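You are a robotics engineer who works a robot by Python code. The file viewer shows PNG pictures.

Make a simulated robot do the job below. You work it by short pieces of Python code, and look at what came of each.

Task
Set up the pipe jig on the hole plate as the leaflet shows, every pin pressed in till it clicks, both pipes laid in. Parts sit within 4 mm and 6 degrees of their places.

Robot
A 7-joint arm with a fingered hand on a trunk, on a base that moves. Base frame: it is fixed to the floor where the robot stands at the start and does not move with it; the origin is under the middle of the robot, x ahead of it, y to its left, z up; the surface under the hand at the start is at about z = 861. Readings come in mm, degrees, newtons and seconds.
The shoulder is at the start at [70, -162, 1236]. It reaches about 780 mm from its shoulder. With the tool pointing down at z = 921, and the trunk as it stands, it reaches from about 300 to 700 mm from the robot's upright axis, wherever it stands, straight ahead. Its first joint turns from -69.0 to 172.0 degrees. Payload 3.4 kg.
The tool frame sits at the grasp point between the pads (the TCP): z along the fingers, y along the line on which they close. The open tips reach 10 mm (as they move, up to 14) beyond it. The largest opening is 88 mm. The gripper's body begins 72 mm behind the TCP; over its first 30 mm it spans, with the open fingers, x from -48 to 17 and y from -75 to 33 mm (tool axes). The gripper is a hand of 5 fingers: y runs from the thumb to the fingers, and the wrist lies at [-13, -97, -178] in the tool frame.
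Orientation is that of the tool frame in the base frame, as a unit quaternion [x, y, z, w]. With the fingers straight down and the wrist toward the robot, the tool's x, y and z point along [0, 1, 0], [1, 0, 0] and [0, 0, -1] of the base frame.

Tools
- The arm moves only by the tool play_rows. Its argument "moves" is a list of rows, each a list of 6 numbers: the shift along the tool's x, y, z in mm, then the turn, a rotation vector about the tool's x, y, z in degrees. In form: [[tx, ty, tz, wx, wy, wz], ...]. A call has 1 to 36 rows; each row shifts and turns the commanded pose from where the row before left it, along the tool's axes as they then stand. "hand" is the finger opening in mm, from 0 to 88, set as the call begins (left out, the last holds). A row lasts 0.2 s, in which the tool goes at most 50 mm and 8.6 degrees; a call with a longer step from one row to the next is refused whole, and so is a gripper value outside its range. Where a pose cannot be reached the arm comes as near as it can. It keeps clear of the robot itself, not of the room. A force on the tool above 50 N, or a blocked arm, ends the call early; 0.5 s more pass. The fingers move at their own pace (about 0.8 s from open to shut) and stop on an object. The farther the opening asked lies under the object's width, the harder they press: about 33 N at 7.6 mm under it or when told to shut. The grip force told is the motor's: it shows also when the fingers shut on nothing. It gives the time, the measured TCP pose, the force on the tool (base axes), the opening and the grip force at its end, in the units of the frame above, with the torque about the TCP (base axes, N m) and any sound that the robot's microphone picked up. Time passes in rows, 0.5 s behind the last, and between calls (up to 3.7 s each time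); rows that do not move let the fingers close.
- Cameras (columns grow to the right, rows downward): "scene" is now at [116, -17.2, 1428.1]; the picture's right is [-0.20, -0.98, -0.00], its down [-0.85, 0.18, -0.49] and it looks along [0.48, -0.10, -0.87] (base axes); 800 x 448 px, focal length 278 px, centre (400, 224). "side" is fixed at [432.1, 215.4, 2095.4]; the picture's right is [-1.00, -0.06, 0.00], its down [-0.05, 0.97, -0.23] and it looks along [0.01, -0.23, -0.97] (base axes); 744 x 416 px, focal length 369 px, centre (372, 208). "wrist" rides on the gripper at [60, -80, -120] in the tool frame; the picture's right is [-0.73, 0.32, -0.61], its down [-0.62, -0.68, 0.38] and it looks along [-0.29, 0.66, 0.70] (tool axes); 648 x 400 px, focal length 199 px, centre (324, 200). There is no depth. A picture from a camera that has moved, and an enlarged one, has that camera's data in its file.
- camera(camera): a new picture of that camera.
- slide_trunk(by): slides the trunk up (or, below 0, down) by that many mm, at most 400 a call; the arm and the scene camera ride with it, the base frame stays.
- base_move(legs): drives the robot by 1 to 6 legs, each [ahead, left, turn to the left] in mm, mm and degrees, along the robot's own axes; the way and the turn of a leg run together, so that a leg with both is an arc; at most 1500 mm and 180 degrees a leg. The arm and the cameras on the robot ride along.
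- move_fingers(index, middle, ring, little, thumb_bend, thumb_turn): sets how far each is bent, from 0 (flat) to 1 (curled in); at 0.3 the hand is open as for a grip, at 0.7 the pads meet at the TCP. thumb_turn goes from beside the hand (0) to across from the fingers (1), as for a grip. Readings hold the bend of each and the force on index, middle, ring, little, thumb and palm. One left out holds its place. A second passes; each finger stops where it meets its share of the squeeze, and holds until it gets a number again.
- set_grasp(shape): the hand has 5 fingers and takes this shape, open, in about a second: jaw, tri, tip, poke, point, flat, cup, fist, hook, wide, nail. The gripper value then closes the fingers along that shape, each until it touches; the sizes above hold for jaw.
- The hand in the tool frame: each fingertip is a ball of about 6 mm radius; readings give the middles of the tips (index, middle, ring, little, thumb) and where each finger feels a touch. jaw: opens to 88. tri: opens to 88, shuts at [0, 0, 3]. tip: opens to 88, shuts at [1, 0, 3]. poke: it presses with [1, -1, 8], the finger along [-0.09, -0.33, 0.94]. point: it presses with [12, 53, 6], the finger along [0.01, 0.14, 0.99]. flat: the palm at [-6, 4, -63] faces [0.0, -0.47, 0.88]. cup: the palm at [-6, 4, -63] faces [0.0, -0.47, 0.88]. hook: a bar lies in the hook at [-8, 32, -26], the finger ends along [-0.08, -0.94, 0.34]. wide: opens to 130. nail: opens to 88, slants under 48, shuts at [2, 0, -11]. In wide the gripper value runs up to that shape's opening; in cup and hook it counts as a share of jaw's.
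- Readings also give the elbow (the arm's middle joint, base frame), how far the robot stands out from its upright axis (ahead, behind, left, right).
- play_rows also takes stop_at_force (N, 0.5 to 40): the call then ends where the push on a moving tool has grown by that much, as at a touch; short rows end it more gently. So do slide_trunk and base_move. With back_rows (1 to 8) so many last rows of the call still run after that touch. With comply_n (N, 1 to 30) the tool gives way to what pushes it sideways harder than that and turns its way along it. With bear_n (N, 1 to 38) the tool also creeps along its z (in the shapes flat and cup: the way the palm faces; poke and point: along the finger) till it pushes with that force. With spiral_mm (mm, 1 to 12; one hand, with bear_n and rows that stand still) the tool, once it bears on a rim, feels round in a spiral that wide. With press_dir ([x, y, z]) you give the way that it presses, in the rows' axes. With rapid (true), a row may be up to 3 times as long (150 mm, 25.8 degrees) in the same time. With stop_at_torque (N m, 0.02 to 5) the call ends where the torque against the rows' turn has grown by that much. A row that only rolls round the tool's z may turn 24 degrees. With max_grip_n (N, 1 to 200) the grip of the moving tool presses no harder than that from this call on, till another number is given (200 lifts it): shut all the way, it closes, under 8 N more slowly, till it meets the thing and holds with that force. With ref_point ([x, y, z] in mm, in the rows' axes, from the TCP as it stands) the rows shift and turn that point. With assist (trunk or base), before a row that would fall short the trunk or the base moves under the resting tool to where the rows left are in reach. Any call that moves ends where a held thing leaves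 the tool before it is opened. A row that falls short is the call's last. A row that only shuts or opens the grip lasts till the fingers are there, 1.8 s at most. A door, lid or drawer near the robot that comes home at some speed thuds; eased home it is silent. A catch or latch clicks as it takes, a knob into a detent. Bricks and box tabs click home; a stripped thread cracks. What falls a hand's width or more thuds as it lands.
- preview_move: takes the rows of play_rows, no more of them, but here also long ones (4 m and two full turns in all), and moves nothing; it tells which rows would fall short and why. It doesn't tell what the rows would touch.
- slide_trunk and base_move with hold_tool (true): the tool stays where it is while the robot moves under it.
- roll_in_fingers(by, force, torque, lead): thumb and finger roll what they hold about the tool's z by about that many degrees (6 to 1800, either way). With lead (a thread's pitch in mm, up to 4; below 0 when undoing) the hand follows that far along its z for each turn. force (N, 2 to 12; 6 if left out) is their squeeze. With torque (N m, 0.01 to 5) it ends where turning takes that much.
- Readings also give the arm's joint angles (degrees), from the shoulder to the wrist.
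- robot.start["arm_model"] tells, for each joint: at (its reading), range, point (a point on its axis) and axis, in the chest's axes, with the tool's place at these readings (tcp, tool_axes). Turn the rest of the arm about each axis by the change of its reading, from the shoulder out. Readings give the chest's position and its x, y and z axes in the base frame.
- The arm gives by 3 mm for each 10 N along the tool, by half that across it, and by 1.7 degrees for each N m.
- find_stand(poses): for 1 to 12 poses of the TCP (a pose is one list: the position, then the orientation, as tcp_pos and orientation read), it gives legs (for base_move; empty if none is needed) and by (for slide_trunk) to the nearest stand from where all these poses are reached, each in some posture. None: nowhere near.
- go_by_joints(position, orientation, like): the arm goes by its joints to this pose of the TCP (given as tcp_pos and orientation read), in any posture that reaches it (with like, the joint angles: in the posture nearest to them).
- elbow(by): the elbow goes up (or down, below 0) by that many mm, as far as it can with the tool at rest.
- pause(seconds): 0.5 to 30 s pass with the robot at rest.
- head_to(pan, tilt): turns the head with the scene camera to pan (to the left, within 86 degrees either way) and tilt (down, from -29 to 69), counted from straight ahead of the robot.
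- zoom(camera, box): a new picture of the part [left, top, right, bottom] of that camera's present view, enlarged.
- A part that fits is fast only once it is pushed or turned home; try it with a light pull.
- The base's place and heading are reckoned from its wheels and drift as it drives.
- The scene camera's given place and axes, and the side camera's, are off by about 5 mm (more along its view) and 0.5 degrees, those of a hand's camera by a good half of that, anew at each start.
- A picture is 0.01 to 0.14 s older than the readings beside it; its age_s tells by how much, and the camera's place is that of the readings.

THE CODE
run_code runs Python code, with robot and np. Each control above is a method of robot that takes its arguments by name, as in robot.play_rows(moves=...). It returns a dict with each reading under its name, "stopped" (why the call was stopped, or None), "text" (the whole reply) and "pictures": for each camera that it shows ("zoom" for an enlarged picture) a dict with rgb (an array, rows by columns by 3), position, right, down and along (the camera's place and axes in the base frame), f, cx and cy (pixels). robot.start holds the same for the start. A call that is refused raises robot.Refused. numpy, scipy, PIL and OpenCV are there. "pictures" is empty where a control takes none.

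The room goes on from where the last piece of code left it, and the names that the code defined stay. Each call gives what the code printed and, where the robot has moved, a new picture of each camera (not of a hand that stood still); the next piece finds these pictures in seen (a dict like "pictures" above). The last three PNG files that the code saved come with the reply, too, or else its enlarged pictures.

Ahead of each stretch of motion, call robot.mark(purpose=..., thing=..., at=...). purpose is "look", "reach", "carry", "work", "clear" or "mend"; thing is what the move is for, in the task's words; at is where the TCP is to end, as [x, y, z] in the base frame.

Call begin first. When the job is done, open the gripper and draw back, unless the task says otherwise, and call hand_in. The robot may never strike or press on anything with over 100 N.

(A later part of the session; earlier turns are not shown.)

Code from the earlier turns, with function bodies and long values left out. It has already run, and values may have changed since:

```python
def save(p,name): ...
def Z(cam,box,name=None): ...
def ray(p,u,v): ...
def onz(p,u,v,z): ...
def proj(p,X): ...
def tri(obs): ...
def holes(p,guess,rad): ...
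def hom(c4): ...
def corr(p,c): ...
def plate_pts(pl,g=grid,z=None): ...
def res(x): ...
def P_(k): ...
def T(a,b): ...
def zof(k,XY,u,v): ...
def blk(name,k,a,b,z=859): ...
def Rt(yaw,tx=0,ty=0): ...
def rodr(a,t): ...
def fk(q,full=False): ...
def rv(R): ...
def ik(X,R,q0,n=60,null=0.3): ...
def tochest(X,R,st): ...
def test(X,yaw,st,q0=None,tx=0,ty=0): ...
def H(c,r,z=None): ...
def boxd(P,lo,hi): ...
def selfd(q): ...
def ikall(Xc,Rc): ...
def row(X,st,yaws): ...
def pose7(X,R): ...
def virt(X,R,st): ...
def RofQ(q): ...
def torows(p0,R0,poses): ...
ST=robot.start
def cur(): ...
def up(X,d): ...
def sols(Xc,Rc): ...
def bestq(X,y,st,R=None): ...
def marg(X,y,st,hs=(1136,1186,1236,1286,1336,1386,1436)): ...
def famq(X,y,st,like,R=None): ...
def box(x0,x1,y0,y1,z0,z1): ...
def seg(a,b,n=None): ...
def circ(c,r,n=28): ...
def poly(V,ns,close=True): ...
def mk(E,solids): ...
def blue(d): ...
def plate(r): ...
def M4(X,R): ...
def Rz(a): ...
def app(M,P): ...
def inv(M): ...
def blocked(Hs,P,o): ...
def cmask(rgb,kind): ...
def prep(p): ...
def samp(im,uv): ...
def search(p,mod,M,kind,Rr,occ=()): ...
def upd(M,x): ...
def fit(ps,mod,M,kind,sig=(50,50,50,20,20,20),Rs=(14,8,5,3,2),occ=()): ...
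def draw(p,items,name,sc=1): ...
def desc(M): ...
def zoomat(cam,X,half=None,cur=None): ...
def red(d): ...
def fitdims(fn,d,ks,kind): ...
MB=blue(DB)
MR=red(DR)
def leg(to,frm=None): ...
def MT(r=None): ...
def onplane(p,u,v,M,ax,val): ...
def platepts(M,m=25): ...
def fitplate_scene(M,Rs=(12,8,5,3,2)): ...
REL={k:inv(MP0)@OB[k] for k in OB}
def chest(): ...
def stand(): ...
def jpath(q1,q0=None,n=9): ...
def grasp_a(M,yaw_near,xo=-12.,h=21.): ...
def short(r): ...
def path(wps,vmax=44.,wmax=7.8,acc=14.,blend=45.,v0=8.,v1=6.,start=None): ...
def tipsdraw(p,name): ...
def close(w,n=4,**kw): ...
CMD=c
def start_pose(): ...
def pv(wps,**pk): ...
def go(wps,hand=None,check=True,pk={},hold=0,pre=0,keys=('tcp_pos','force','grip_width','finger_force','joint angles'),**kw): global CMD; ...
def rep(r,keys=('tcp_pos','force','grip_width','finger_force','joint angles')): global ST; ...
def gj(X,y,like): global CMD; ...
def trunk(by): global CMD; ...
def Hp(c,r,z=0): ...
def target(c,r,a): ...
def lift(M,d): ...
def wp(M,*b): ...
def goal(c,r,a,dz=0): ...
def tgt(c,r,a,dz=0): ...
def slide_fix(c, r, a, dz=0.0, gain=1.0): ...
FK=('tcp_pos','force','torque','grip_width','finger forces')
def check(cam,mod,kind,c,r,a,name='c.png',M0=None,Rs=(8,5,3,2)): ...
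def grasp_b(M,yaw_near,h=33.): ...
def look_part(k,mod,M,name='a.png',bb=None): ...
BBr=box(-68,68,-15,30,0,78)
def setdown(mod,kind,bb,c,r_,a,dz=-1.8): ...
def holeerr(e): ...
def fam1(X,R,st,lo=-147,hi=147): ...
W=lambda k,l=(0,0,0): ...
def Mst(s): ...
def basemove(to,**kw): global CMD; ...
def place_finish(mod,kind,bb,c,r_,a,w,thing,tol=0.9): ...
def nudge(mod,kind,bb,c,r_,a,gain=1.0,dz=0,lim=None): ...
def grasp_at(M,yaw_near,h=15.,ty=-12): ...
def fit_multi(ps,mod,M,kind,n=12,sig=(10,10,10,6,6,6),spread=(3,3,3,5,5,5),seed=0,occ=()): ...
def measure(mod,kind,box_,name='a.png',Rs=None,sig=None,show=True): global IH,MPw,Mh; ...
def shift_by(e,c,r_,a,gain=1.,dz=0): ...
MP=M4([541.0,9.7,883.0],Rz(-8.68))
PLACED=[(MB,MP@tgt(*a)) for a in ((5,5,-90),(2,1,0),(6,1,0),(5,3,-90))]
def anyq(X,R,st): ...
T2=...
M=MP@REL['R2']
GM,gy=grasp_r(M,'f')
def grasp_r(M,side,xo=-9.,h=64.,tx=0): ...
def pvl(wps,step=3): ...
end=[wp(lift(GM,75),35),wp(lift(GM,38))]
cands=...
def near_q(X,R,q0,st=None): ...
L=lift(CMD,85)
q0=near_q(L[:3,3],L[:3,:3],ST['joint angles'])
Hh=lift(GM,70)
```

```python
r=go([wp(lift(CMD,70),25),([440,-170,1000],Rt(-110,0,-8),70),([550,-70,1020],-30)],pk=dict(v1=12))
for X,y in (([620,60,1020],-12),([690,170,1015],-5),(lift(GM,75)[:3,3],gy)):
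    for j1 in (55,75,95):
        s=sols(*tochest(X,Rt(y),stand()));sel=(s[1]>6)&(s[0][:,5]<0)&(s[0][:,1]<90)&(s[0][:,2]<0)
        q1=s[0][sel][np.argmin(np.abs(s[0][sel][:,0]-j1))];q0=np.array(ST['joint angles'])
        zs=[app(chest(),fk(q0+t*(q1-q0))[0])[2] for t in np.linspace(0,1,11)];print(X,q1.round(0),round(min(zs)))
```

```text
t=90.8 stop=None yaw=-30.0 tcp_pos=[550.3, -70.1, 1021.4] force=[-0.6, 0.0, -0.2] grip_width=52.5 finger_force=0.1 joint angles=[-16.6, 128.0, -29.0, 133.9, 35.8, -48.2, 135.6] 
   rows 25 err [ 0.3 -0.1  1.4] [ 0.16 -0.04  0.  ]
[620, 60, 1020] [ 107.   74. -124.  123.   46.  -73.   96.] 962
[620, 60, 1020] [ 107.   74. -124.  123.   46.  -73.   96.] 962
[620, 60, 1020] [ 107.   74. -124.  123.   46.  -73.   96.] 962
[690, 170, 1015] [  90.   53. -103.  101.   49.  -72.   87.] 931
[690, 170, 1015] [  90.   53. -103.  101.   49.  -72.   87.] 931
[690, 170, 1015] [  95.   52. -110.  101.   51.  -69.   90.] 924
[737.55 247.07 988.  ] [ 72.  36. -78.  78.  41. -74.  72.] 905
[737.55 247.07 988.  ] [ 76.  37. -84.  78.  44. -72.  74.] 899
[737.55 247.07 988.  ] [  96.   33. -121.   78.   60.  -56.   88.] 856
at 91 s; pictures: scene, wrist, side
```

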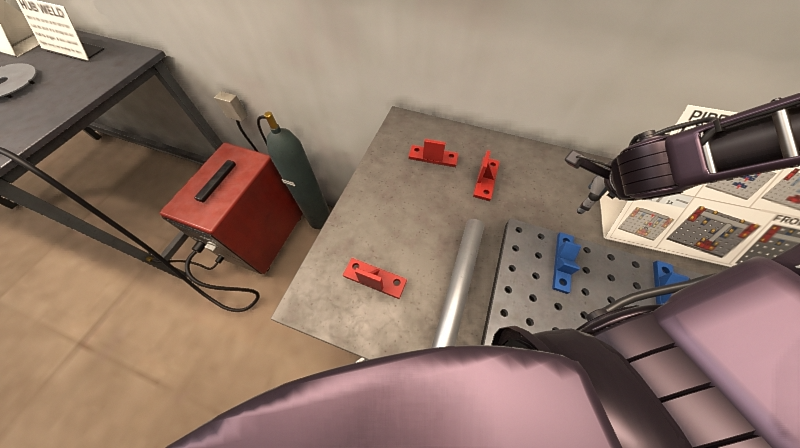

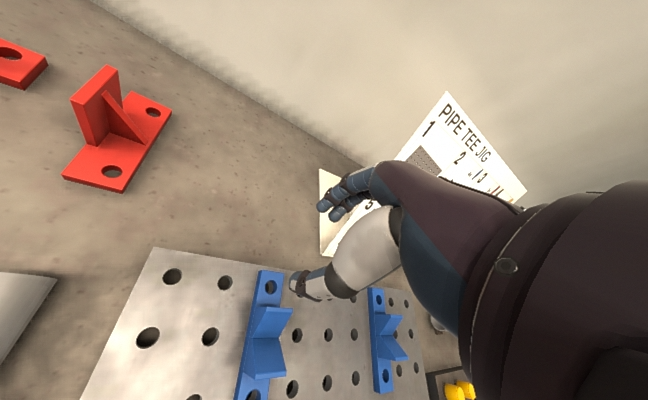

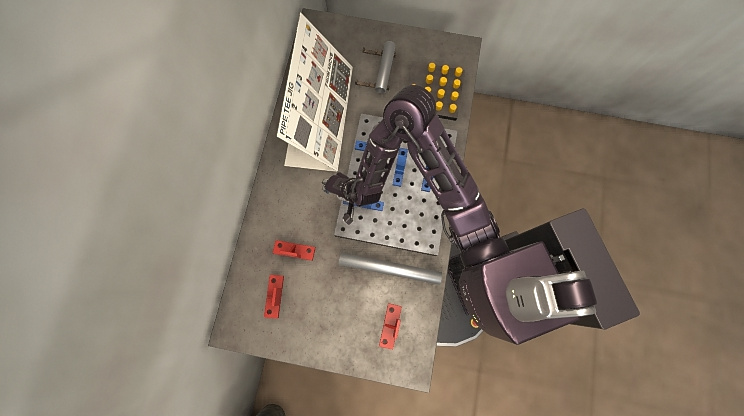

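```python
X=np.array([625,60,1025.]);q1=near_q(X,Rt(-3),[105,74,-122,123,48,-72,92]);print(q1);jpath(q1,n=6)
r=gj(X,-3,q1)
r=go([(lift(GM,85)[:3,3]+[-10,-25,0],gy,40),wp(lift(GM,38))])
r=rep(robot.set_grasp(shape='jaw'))
M2=look_part('R2',MR,M)
check('side',MB,'B',5,3,-90,name=None)
```

```text
[ 100.64   77.31 -114.16  122.16   46.81  -68.23   82.68]
[ 551.  -70. 1022.] [ 0. -0. -1.] elbow [ 372. -139. 1422.] self 164
[ 547. -111. 1022.] [ 0.05  0.04 -1.  ] elbow [ 319. -195. 1385.] self 181
[ 547. -100.  996.] [ 0.03  0.13 -0.99] elbow [ 300. -224. 1325.] self 192
[563. -49. 976.] [-0.02  0.19 -0.98] elbow [ 319. -225. 1269.] self 198
[591.  14. 984.] [-0.05  0.15 -0.99] elbow [ 362. -204. 1245.] self 197
[ 625.   60. 1025.] [ 0.  0. -1.] elbow [ 406. -172. 1263.] self 191
t=95.3 stop=None yaw=-3.1 tcp_pos=[624.7, 59.8, 1025.0] force=[0.0, 0.3, -0.4] grip_width=52.5 finger_force=0.0 joint angles=[88.6, 78.1, -100.7, 122.1, 46.1, -70.4, 80.8] 
   err [-0.3 -0.2  0. ]
t=97.7 stop=None yaw=-2.1 tcp_pos=[738.7, 247.3, 950.0] force=[-0.5, 0.2, -0.1] grip_width=52.5 finger_force=0.0 joint angles=[79.6, 34.6, -99.7, 74.6, 47.0, -62.5, 81.8] 
   rows 10 err [ 1.2  0.2 -1. ] [-0.16  0.17  0.01]
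t=98.6 stop=None yaw=-2.3 tcp_pos=[738.5, 247.0, 949.9] force=[0.9, 0.2, -0.1] grip_width=87.1 finger_force=0.1 joint angles=[79.6, 34.7, -99.7, 74.7, 47.0, -62.5, 81.8] 
R2 [763.05 237.13 848.8   87.89   0.     0.  ] [760.47 237.62 848.34  87.85   0.22  -0.17] 261 250 0.32
side rel [-0.24  0.5  -0.22] 609 0.32 338 320 0.19
at 99 s; pictures: scene, wrist, side, a.png
```

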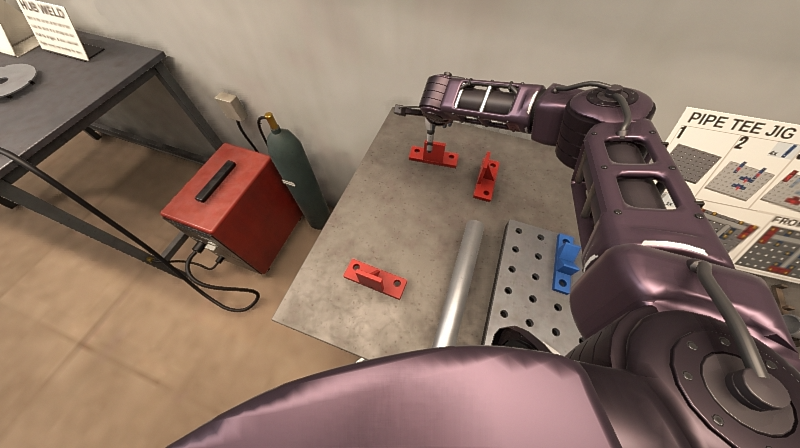

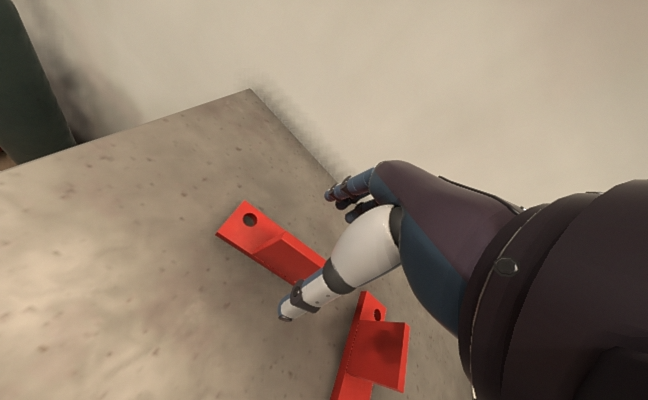

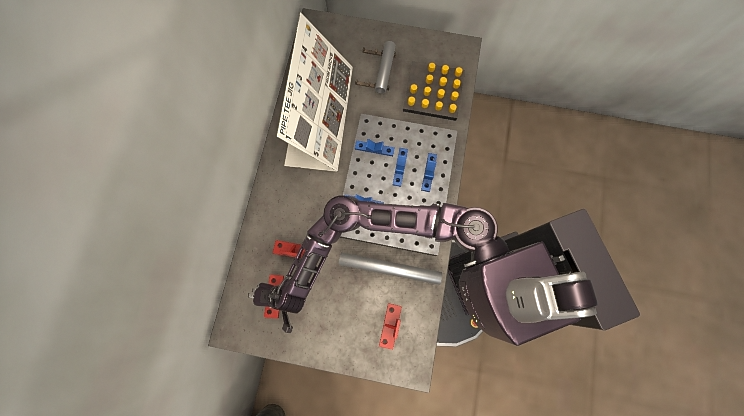

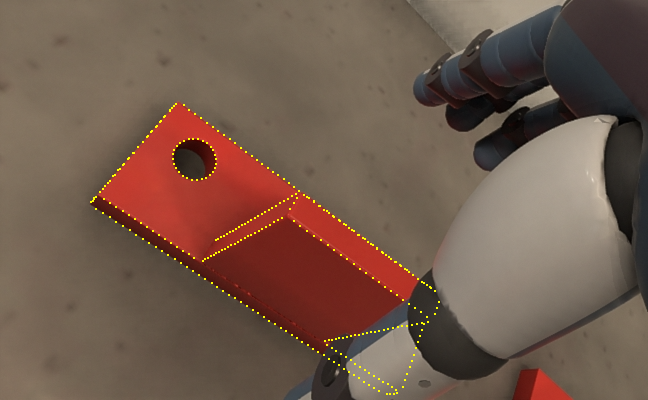

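```python
M=M4([761.0,237.5,849.0],Rz(87.87));GM,gy=grasp_r(M,'f')
r=go([wp(GM)],hand=45,pk=dict(vmax=14,acc=5,v0=5,v1=2.5))
r=close(0,3);print(r['bend'])
pa=zoomat('wrist',app(M,BBr*1.1));Mh,inf=fit_multi([pa],MR,M,'R');print(desc(Mh),inf['n'],inf['inl'],desc(inv(MT())@Mh));draw(pa,[(MR,Mh,(255,255,0))],'a.png')
p=Z('side',[245,272,315,312],'b.png')
```

```text
t=100.2 stop=None yaw=-2.3 tcp_pos=[737.1, 247.7, 912.4] force=[-0.8, -0.3, 0.3] grip_width=44.3 finger_force=0.0 joint angles=[75.3, 32.8, -99.8, 70.8, 43.9, -59.1, 83.4] 
   rows 6 err [ 1.6  0.2 -0.6] [-0.24  0.09 -0.14]
t=102.8 stop=None yaw=-1.9 tcp_pos=[737.6, 247.5, 912.9] force=[1.8, -0.7, 0.6] grip_width=3.9 finger_force=32.9 finger forces=[18.7, 8.2, 3.7, 2.0, 30.2, 0.0] fingertips=[[5.5, 6.2, 3.8], [-7.8, 13.3, 2.1], [-23.5, 5.9, -0.6], [-36.1, 5.0, -10.1], [1.1, -9.3, 2.9]] {'mean force': [1.06, -0.15, 0.59], 'touch': [[5.7, 3.1, 3.6], [-5.7, 11.4, 7.5], [-22.1, 1.7, 0.2], [-35.6, 2.0, -9.8], [0.7, -5.7, 2.1]]}
[0.67, 0.64, 0.7, 0.71, 0.66, 1.0]
[758.63 238.17 849.09  86.26   0.01  -0.01] 258 253 [  -8.43   21.15   63.9     1.8     0.15 -179.84]
at 103 s; pictures: scene, wrist, side, a.png, b.png
```

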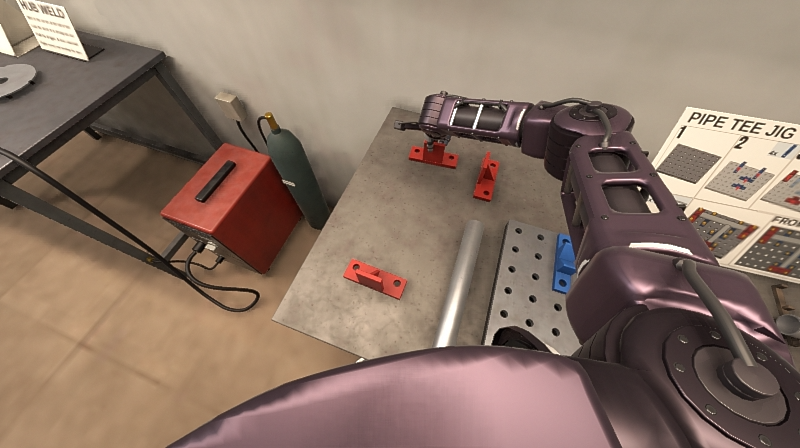

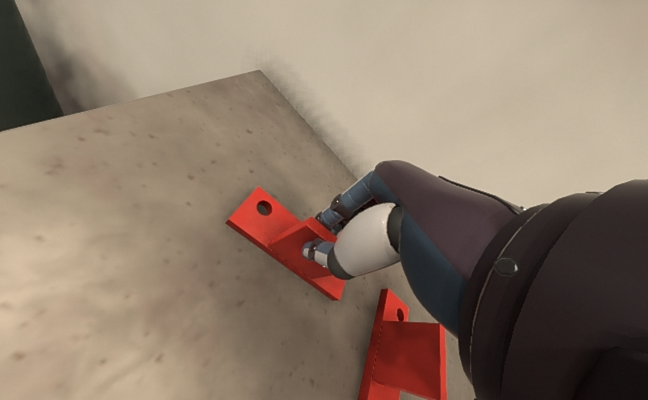

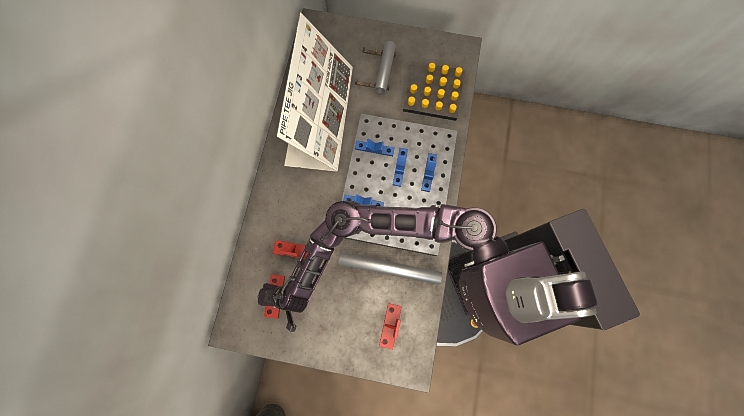

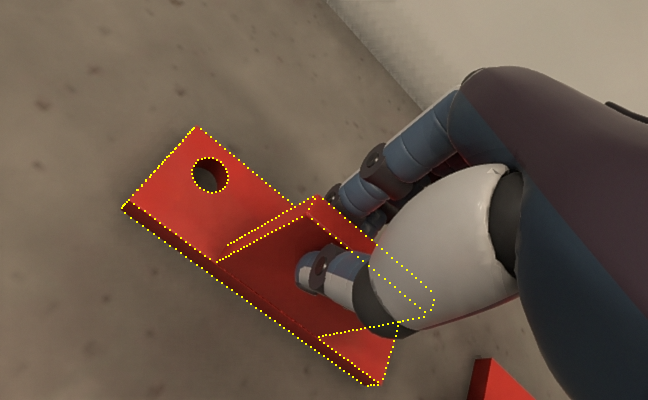

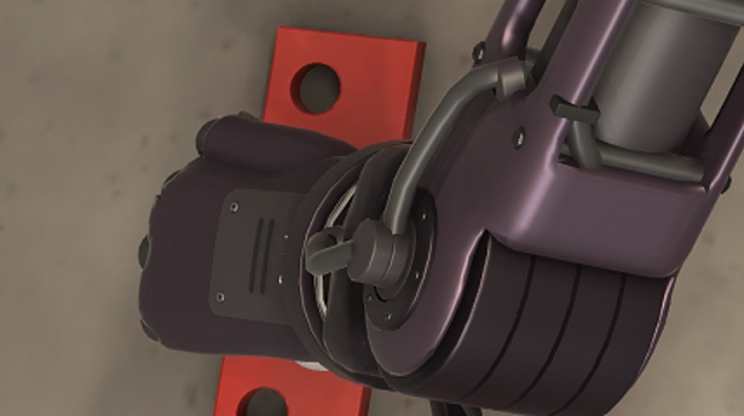

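```python
IH=inv(CMD)@Mh
E=target(0,1,-180)@inv(IH);print('target yaw',np.degrees(np.arctan2(E[1,1],E[0,1])),E[:3,3])
robot.mark(purpose='carry',thing='red stop',at=E[:3,3].tolist())
r=go([wp(lift(CMD,28))],pk=dict(vmax=12,acc=4,v0=3,v1=6),keys=FK+('fingertips',))
pa=zoomat('wrist',app(CMD@IH,BBr*1.15));Mh,inf=fit_multi([pa],MR,CMD@IH,'R');print(desc(Mh),inf['n'],inf['inl'],desc(inv(CMD)@Mh));draw(pa,[(MR,Mh,(255,255,0))],'a.png')
```

```text
target yaw 82.93381055349847 [480.34  -4.98 946.92]
t=104.6 stop=None yaw=-2.3 tcp_pos=[735.2, 247.3, 940.4] force=[-0.1, 0.1, -8.3] torque=[0.09, 0.02, 0.0] grip_width=2.9 finger forces=[21.2, 4.9, 2.5, 1.0, 28.5, 0.1] fingertips=[[5.3, 7.2, 4.7], [-8.1, 11.3, 2.7], [-24.0, 4.4, -0.6], [-35.9, 3.3, -11.2], [1.7, -9.3, 1.8]] {'touch': [[6.4, 3.7, 3.9], [-5.7, 8.3, 6.8], [-23.2, 0.6, -1.5], [-35.3, -0.2, -10.0], [2.0, -6.4, 1.8]]}
   rows 5 err [-0.3 -0.2 -0.6] [-0.16  0.17 -0.14]
[747.54 240.67 870.61  78.76  -4.04   8.44] 245 230 [  -6.33   12.28   70.39    9.11    4.04 -171.56]
at 105 s; pictures: scene, wrist, side, a.png
```

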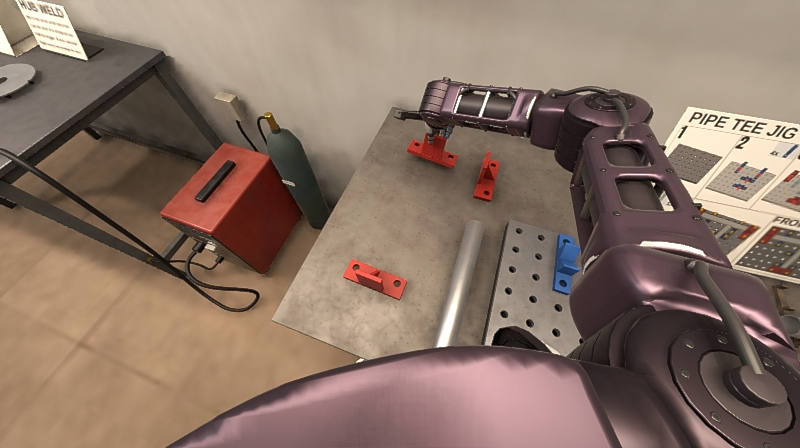

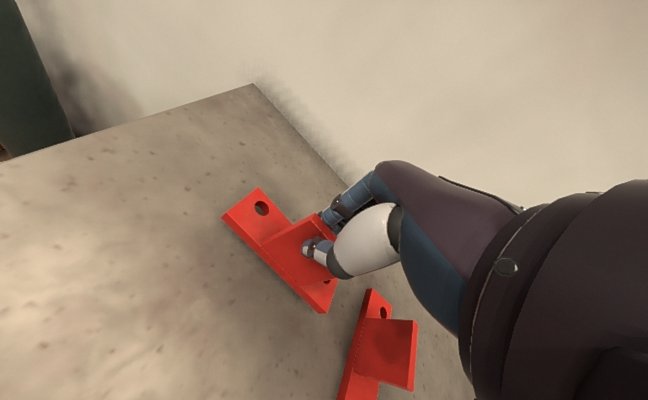

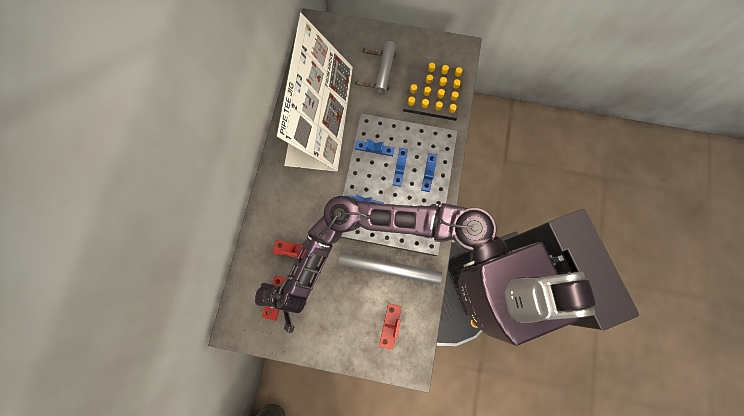

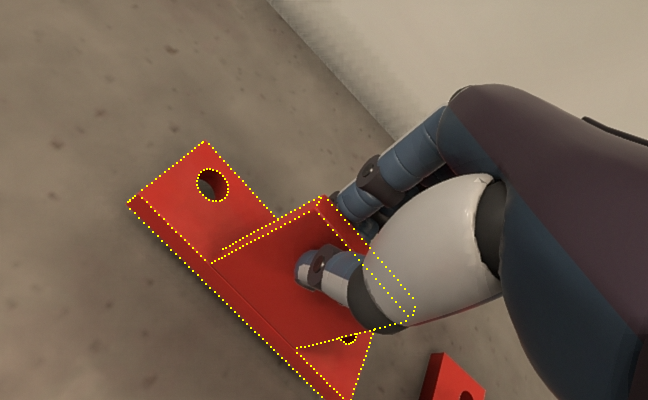

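```python
IH=inv(CMD)@Mh;print('pinch in part',app(inv(IH),[[2,-6.4,1.8],[6.4,3.7,3.9]]))
E=target(0,1,-180)@inv(IH);print('target yaw',np.degrees(np.arctan2(E[1,1],E[0,1])),E[:3,3])
r=go([([720,250,990],5,35),([580,170,1003],50,70),wp(lift(E,50),30),wp(lift(E,20))],pk=dict(vmax=32,wmax=7,acc=7,v0=6,v1=3),keys=FK+('fingertips','joint angles'))
D=measure(MR,'R',BBr);print('rel',desc(inv(tgt(0,1,-180))@D),'in hand',desc(IH),'pinch in part',app(inv(IH),[ST['touch'][4]]))
```

```text
pinch in part [[10.09 29.54 64.4 ]
 [15.87 20.   63.28]]
target yaw 90.4896911437419 [478.92  -4.34 950.22]
t=109.2 stop=None yaw=90.2 tcp_pos=[478.6, -6.8, 969.8] force=[0.2, 0.5, -8.0] torque=[-0.07, 0.04, -0.02] grip_width=2.0 finger forces=[21.5, 3.0, 6.1, 0.0, 29.9, 0.0] fingertips=[[6.3, 5.6, 5.6], [-9.7, 10.3, 2.5], [-22.8, 5.8, 2.1], [-35.9, 3.7, -10.8], [0.3, -8.8, 2.2]] joint angles=[92.4, 106.3, -118.5, 116.4, 125.3, -44.9, -84.3] {'touch': [[5.9, 3.1, 3.7], [-8.0, 6.8, 4.9], [-23.3, 3.2, 0.5], None, [-0.4, -5.9, 2.1]]}
   rows 20 err [-0.3 -2.5 -0.4] [-0.02  0.15 -0.24]
part [484.1   15.73 899.39 176.44  -5.75   2.16] 271 261 0.38
plate [542.25   8.32 882.25  -8.69   0.1    0.12] 150 143 0.23
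rel [ 8.64  1.43 17.04  5.12 -5.65  2.3 ] in hand [   1.44   10.36   73.06    4.84   10.47 -169.68] pinch in part [[ 9.74 28.39 66.34]]
at 109 s; pictures: scene, wrist, side, a.png
```

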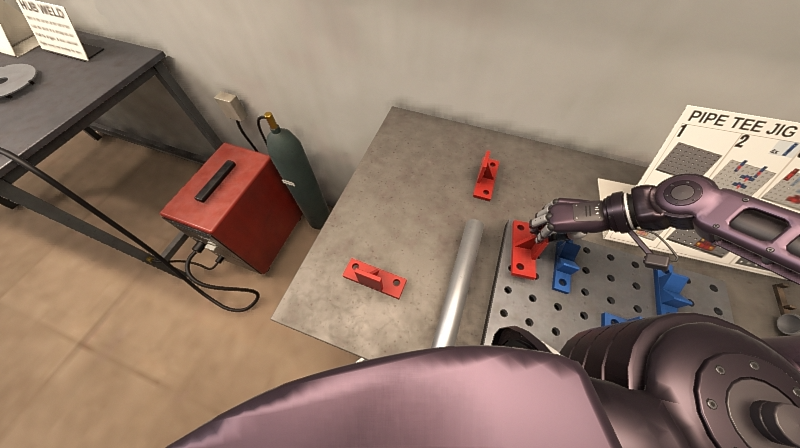

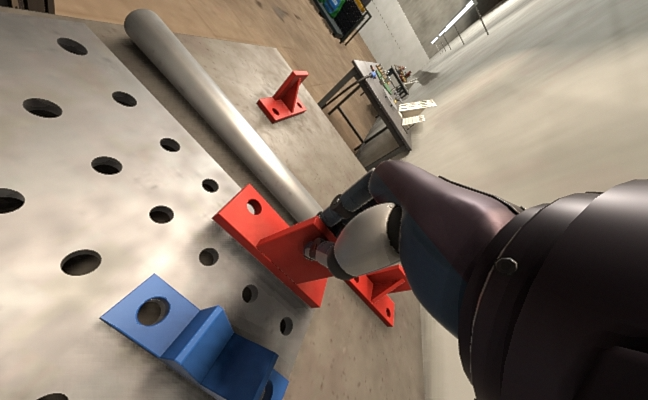

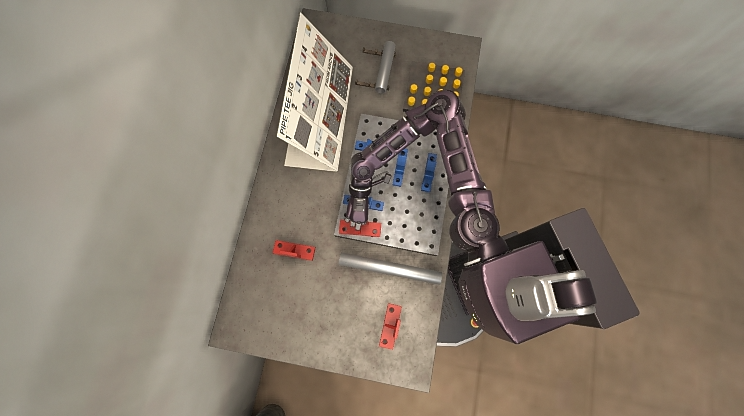

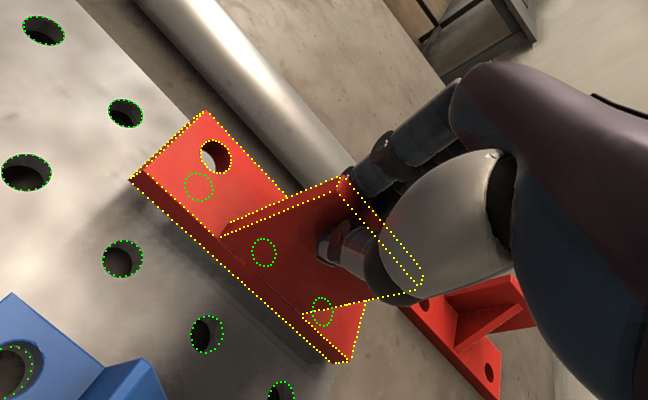

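```python
E=goal(0,1,-180,0)
go([wp(lift(E,7),4),wp(lift(E,-2.5))],pk=dict(vmax=8,wmax=4,acc=3,v0=5,v1=2),keys=FK+('fingertips',))
D=measure(MR,'R',BBr);e=desc(inv(tgt(0,1,-180))@D);print('rel',e,holeerr(e),'in hand',desc(IH))
check('side',MR,'R',0,1,-180,M0=tgt(0,1,-180)@M4([e[0],e[1],0],Rz(e[3])))
```

```text
t=110.2 stop=None yaw=86.3 tcp_pos=[477.4, -5.4, 950.8] force=[-0.4, 0.4, -6.3] torque=[-0.05, 0.06, 0.02] grip_width=2.0 finger forces=[21.4, 4.0, 6.1, 0.0, 30.7, 0.0] fingertips=[[4.9, 5.9, 4.8], [-10.2, 9.6, 2.1], [-23.1, 5.3, 0.9], [-35.9, 3.7, -10.8], [0.3, -8.8, 2.2]] {'touch': [[6.0, 3.0, 4.4], [-7.8, 6.5, 5.5], [-23.4, 2.8, 0.3], None, [0.2, -6.0, 1.9]]}
   rows 5 err [-1.2 -0.   1.7] [0.05 0.09 0.2 ]
part [491.81  16.52 882.24 171.55   0.08  -0.32] 243 232 0.3
plate [540.9    8.98 882.63  -8.64   0.27   0.17] 107 93 0.35
rel [-0.33 -0.08 -0.62  0.19  0.34 -0.16] 0.40941295813079803 in hand [   2.04   11.32   70.62    4.57   10.33 -169.93]
side rel [0.06 0.59 0.53] 199 0.45 277 263 0.14
at 110 s; pictures: scene, wrist, side, a.png, c.png
```

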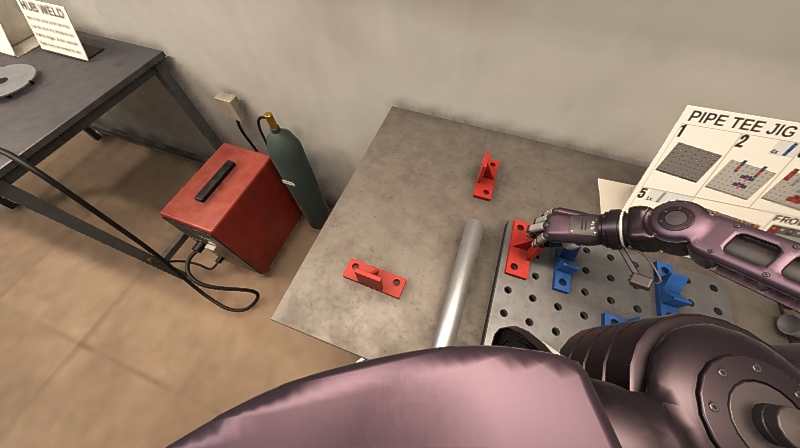

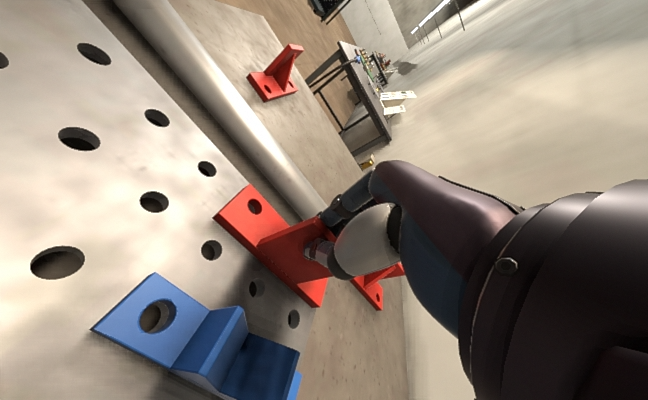

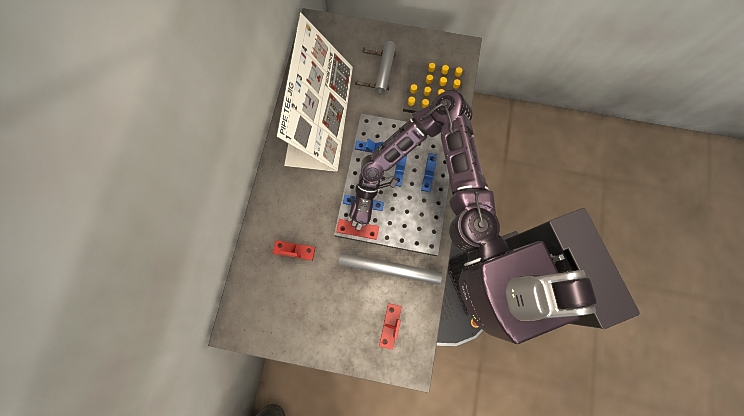

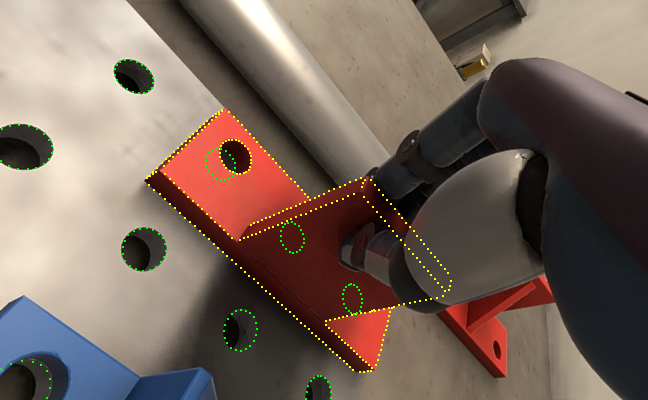

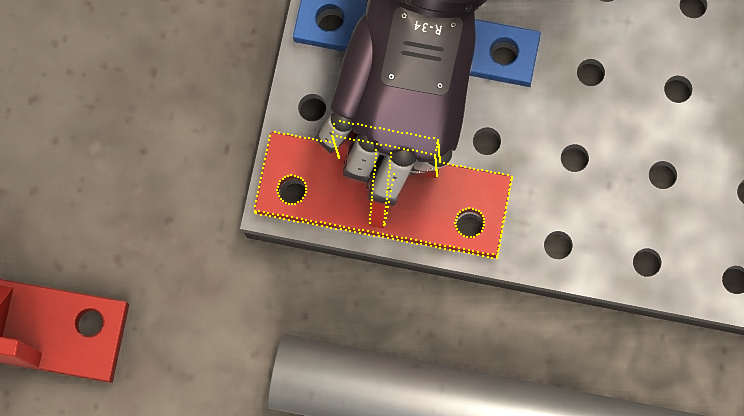

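```python
go([wp(lift(CMD,-1.8))],pk=dict(vmax=2,acc=1,v0=2,v1=2),keys=FK)
robot.mark(purpose='clear',thing='red stop',at=up(CMD[:3,3],50).tolist())
close(45,1);e=check('side',MR,'R',0,1,-180);print(holeerr(e))
```

```text
t=110.7 stop=None yaw=86.3 tcp_pos=[477.3, -4.9, 950.5] force=[2.5, -1.3, 0.6] torque=[-0.04, 0.02, -0.02] grip_width=2.0 finger forces=[21.3, 4.4, 6.1, 0.0, 32.6, 0.0] 
   rows 1 err [-1.3  0.5  3.2] [ 0.04 -0.13  0.19]
t=113.2 stop=None yaw=86.3 tcp_pos=[479.0, -5.8, 950.9] force=[-0.3, -0.4, -0.2] grip_width=45.2 finger_force=0.1 finger forces=[0.0, 0.0, 0.0, 0.0, 0.1, 0.0] fingertips=[[5.7, 29.6, 2.7], [-8.8, 28.9, 2.7], [-23.6, 29.7, 0.6], [-36.7, 30.3, -10.4], [-0.2, -28.9, 1.9]] {'mean force': [-0.07, 0.02, -0.87]}
side rel [-0.2   0.16  0.1 ] 194 0.47 246 242 0.13
0.31724303754736755
at 113 s; pictures: scene, wrist, side, c.png
```

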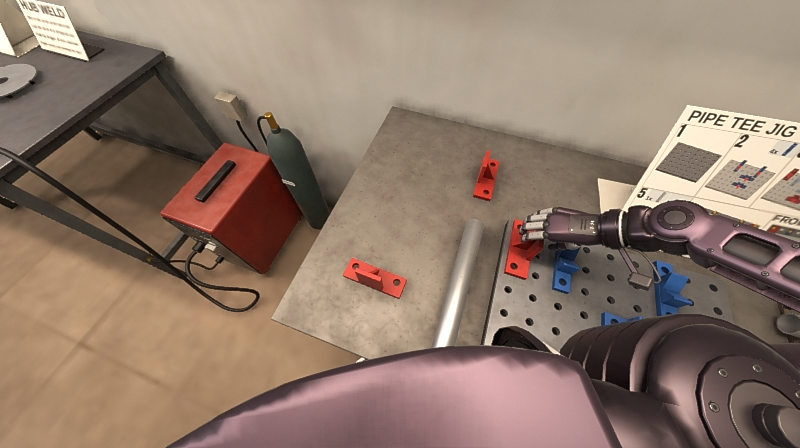

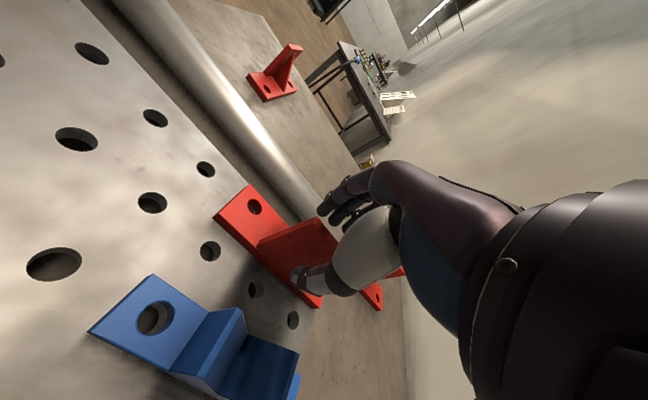

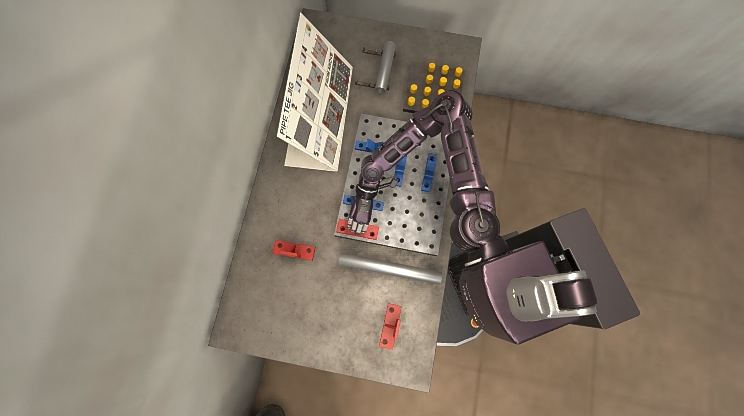

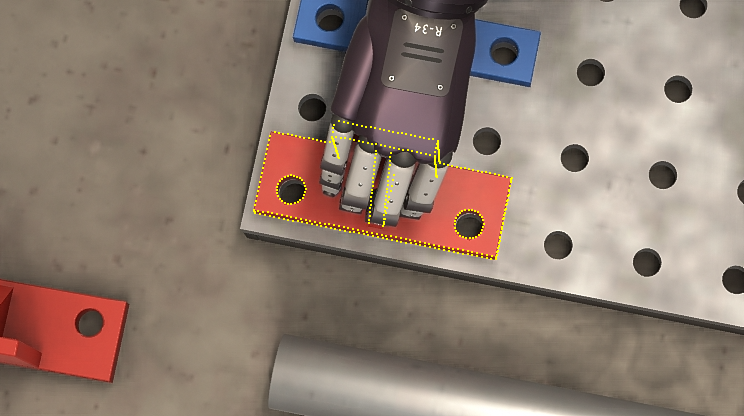

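```python
PLACED.append((MR,MP@tgt(0,1,-180)))
for s in [(0,200,5),(-20,170,0),(-30,200,-10),(0,150,-10),(-40,130,0)]:
    print(s,[[round(min(fam1(up(T2[k][0],dz),Rt(T2[k][1]),(*s,h))[0] for dz in (0,70))) for h in (1260,1310,1360)] for k in ('56g','R1g')],fam1(T2['56g'][0],Rt(-8),(*s,1340))[1].round(0))
M=MP@REL['R3'];GM,gy=grasp_r(M,'g',xo=-11.5,h=61);print(GM[:3,3],gy)
robot.mark(purpose='reach',thing='red stop',at=GM[:3,3].tolist())
r=go([wp(lift(CMD,42),20),wp(lift(GM,75),35),wp(lift(GM,36))])
M2=look_part('R3',MR,M)
```

```text
(0, 200, 5) [[5, 9, 15], [16, 18, 13]] [ -6. 102. -78. 121. -50. -42. 149.]
(-20, 170, 0) [[-99, 4, 10], [4, -7, -27]] [-47.  30.  32. 126.  40. -52.   5.]
(-30, 200, -10) [[7, 11, 17], [-11, -26, -99]] [ -1.  89. -53. 120.  -1. -29.  89.]
(0, 150, -10) [[-99, -99, 6], [-22, -44, -99]] [-34.  87. -26. 130. -10. -40.  93.]
(-40, 130, 0) [[-99, -99, 5], [-19, -99, -99]] [-51.  49.  16. 130.  20. -47.  40.]
[694.44 104.09 910.  ] 82.33529566254511
t=116.3 stop=None yaw=82.4 tcp_pos=[694.6, 103.9, 946.8] force=[-0.7, -0.2, 0.7] grip_width=45.2 finger_force=0.1 joint angles=[82.4, 57.8, -107.2, 65.7, 135.2, -49.1, -73.6] 
   rows 11 err [ 0.2 -0.2  0.8] [0.24 0.1  0.1 ]
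R3 [702.39  76.94 848.8   -7.66   0.     0.  ] [702.36  77.32 847.53  -7.73   0.08   0.23] 357 309 0.33
at 116 s; pictures: scene, wrist, side, a.png
```

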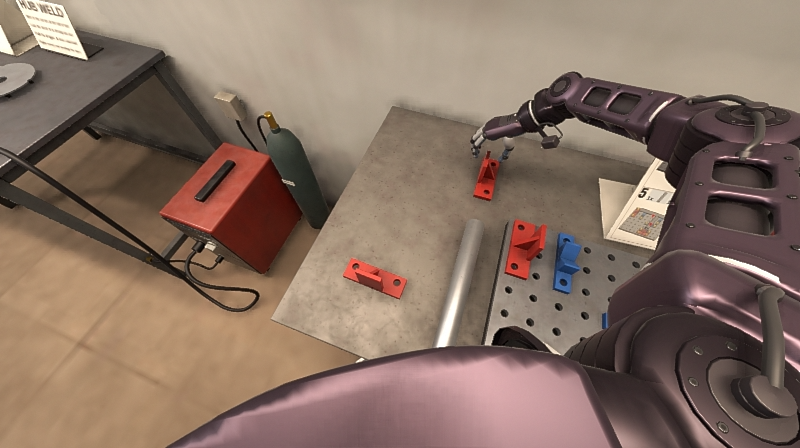

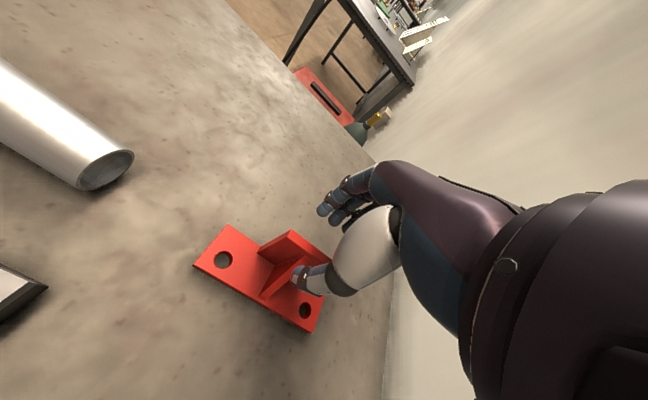

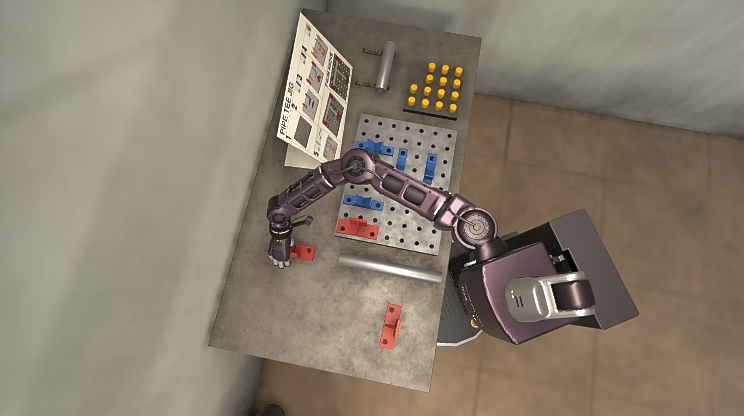

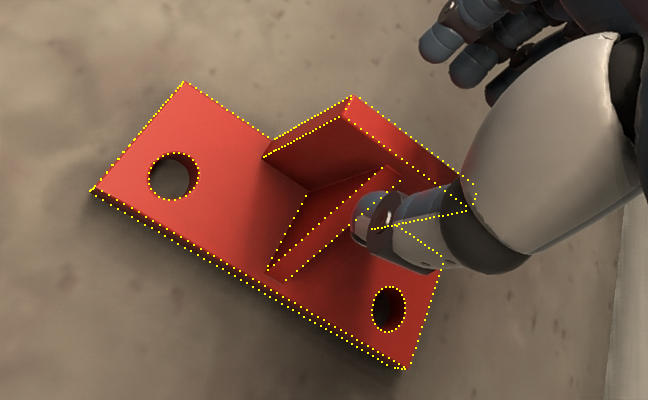

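```python
out=[]
for x in (-80,-40,0,30):
  for y in (200,240,280):
    for hd in (-5,5,15):
      if np.hypot(x-242,y-437)<300: continue
      for h in (1320,1370):
        s=(x,y,hd,h)
        a=min(fam1(up(T2['56g'][0],dz),Rt(-8,tx,-6),s)[0] for dz,tx in ((0,0),(0,8),(0,-8),(70,0)));b=min(fam1(up(T2['R1g'][0],dz),Rt(170),s)[0] for dz in (0,70))
        out.append((min(a,b),a,b,*s))
out.sort(reverse=True);print(np.array(out[:10]).round(0))
```

```text
[[  20.   20.   23.    0.  240.   15. 1370.]
 [  19.   21.   19.    0.  240.    5. 1370.]
 [  19.   22.   19.  -40.  280.   15. 1370.]
 [  19.   25.   19.  -40.  240.   15. 1370.]
 [  18.   19.   18.  -40.  240.   15. 1320.]
 [  18.   18.   22.    0.  240.   15. 1320.]
 [  18.   21.   18.  -40.  280.   15. 1320.]
 [  17.   17.   17.  -40.  200.   15. 1370.]
 [  15.   15.   22.    0.  200.   15. 1370.]
 [  15.   15.   25.   30.  200.   15. 1370.]]
at 116 s; pictures: none, as the robot has not moved
```

```python
M=M4([702.4,77.2,849.0],Rz(-7.7));GM,gy=grasp_r(M,'g',xo=-11.5,h=61)
r=go([wp(GM)],pk=dict(vmax=14,acc=5,v0=5,v1=2.5))
r=close(0,3)
pa=zoomat('wrist',app(M,BBr*1.1));Mh,inf=fit_multi([pa],MR,M,'R');print(desc(Mh),inf['n'],inf['inl'],desc(inv(MT())@Mh));draw(pa,[(MR,Mh,(255,255,0))],'a.png')
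print(app(inv(Mh)@MT(),[t for t in ST['touch'] if t]))
```

```text
t=118.0 stop=None yaw=82.4 tcp_pos=[694.8, 104.0, 909.5] force=[0.4, -0.1, -0.6] grip_width=45.2 finger_force=0.0 joint angles=[77.5, 54.8, -107.4, 60.8, 139.5, -47.0, -79.4] 
   rows 6 err [ 0.3 -0.4 -0.5] [0.24 0.1  0.13]
t=120.5 stop=None yaw=82.5 tcp_pos=[696.3, 103.8, 909.4] force=[2.0, -0.5, 0.0] grip_width=1.9 finger_force=33.0 finger forces=[18.8, 10.0, 2.5, 2.9, 32.3, 0.0] fingertips=[[5.5, 5.8, 2.7], [-5.2, 6.0, 3.0], [-23.3, 5.8, -0.9], [-34.8, 5.4, -10.1], [0.9, -8.4, 2.4]] {'mean force': [0.49, 0.68, -0.01], 'touch': [[5.0, 3.0, 3.4], [-3.8, 3.0, 1.6], [-22.6, 1.7, -0.9], [-34.9, 0.5, -10.3], [0.6, -5.7, 2.6]]}
[700.48  73.49 848.79 -10.13   0.28   0.32] 366 335 [  -8.22  -29.75   60.47 -177.33   -0.14 -179.89]
[[-14.87  32.2   56.98]
 [ -6.09  32.62  58.8 ]
 [ 12.75  32.2   61.35]
 [ 25.07  31.59  70.78]
 [-10.07  23.72  57.81]]
at 121 s; pictures: scene, wrist, side, a.png
```

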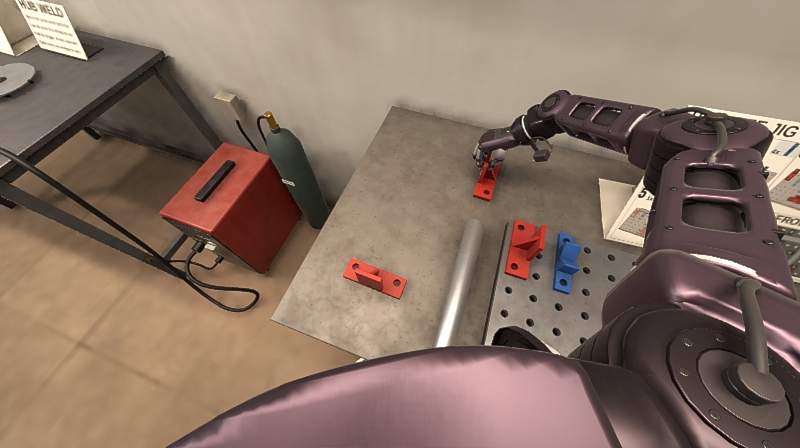

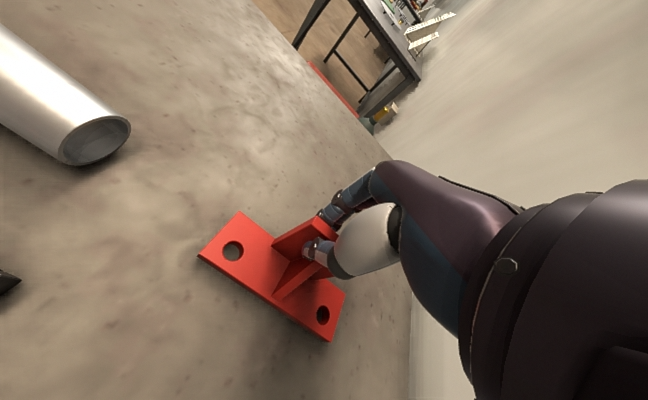

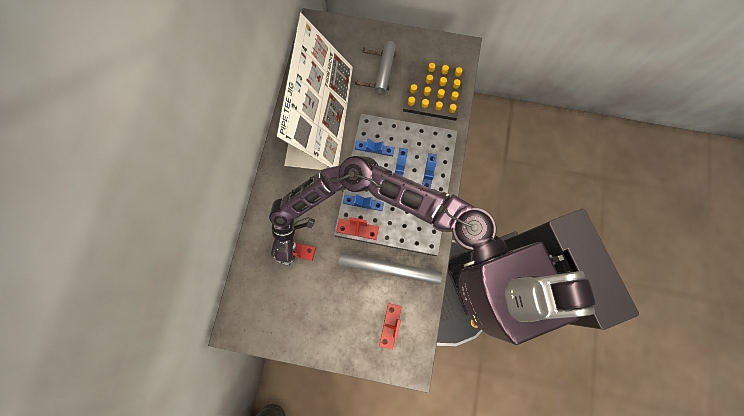

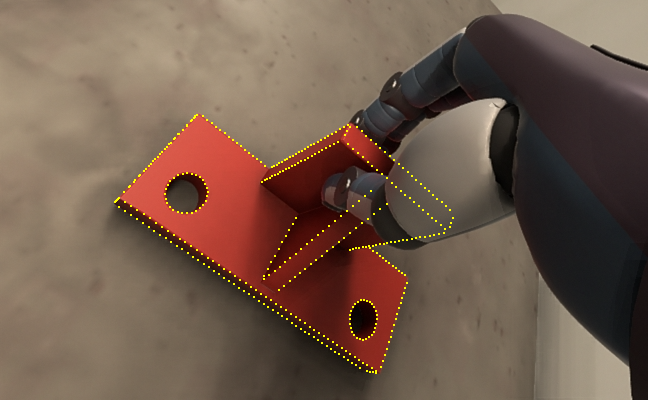

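```python
IH=inv(CMD)@Mh
robot.mark(purpose='carry',thing='red stop',at=Hp(5,5.48,63).tolist())
r=trunk(128)
def inhand(mod,kind,bb):
    global IH,Mh
    pa=zoomat('wrist',app(CMD@IH,bb*1.2));Mh,inf=fit_multi([pa],mod,CMD@IH,kind,n=20,spread=(5,5,3,7,7,6));IH=inv(CMD)@Mh
    print('hang',desc(Mh),inf['n'],inf['inl'],'in hand',desc(IH),'thumb at',app(inv(IH),ST['touch'][4]),'lowest',app(Mh,bb)[:,2].min().round(1));draw(pa,[(mod,Mh,(255,255,0))],'a.png');return inf
inf=inhand(MR,'R',BBr);print(ST['finger forces'])
```

```text
t=122.7 stop=None yaw=82.4 tcp_pos=[696.6, 102.7, 1035.8] force=[0.3, 0.2, -9.0] grip_width=0.1 finger_force=33.3 chest position=[79.5, 182.8, 1383.5] 
hang [694.07  78.85 972.4  -17.17   5.55   3.23] 357 347 in hand [  -3.03  -25.33   65.6  -170.53   -5.55 -176.77] thumb at [-12.33  22.37  61.44] lowest 965.0
[20.3, 6.5, 0.8, 0.8, 29.0, 0.1]
at 123 s; pictures: scene, wrist, side, a.png
```

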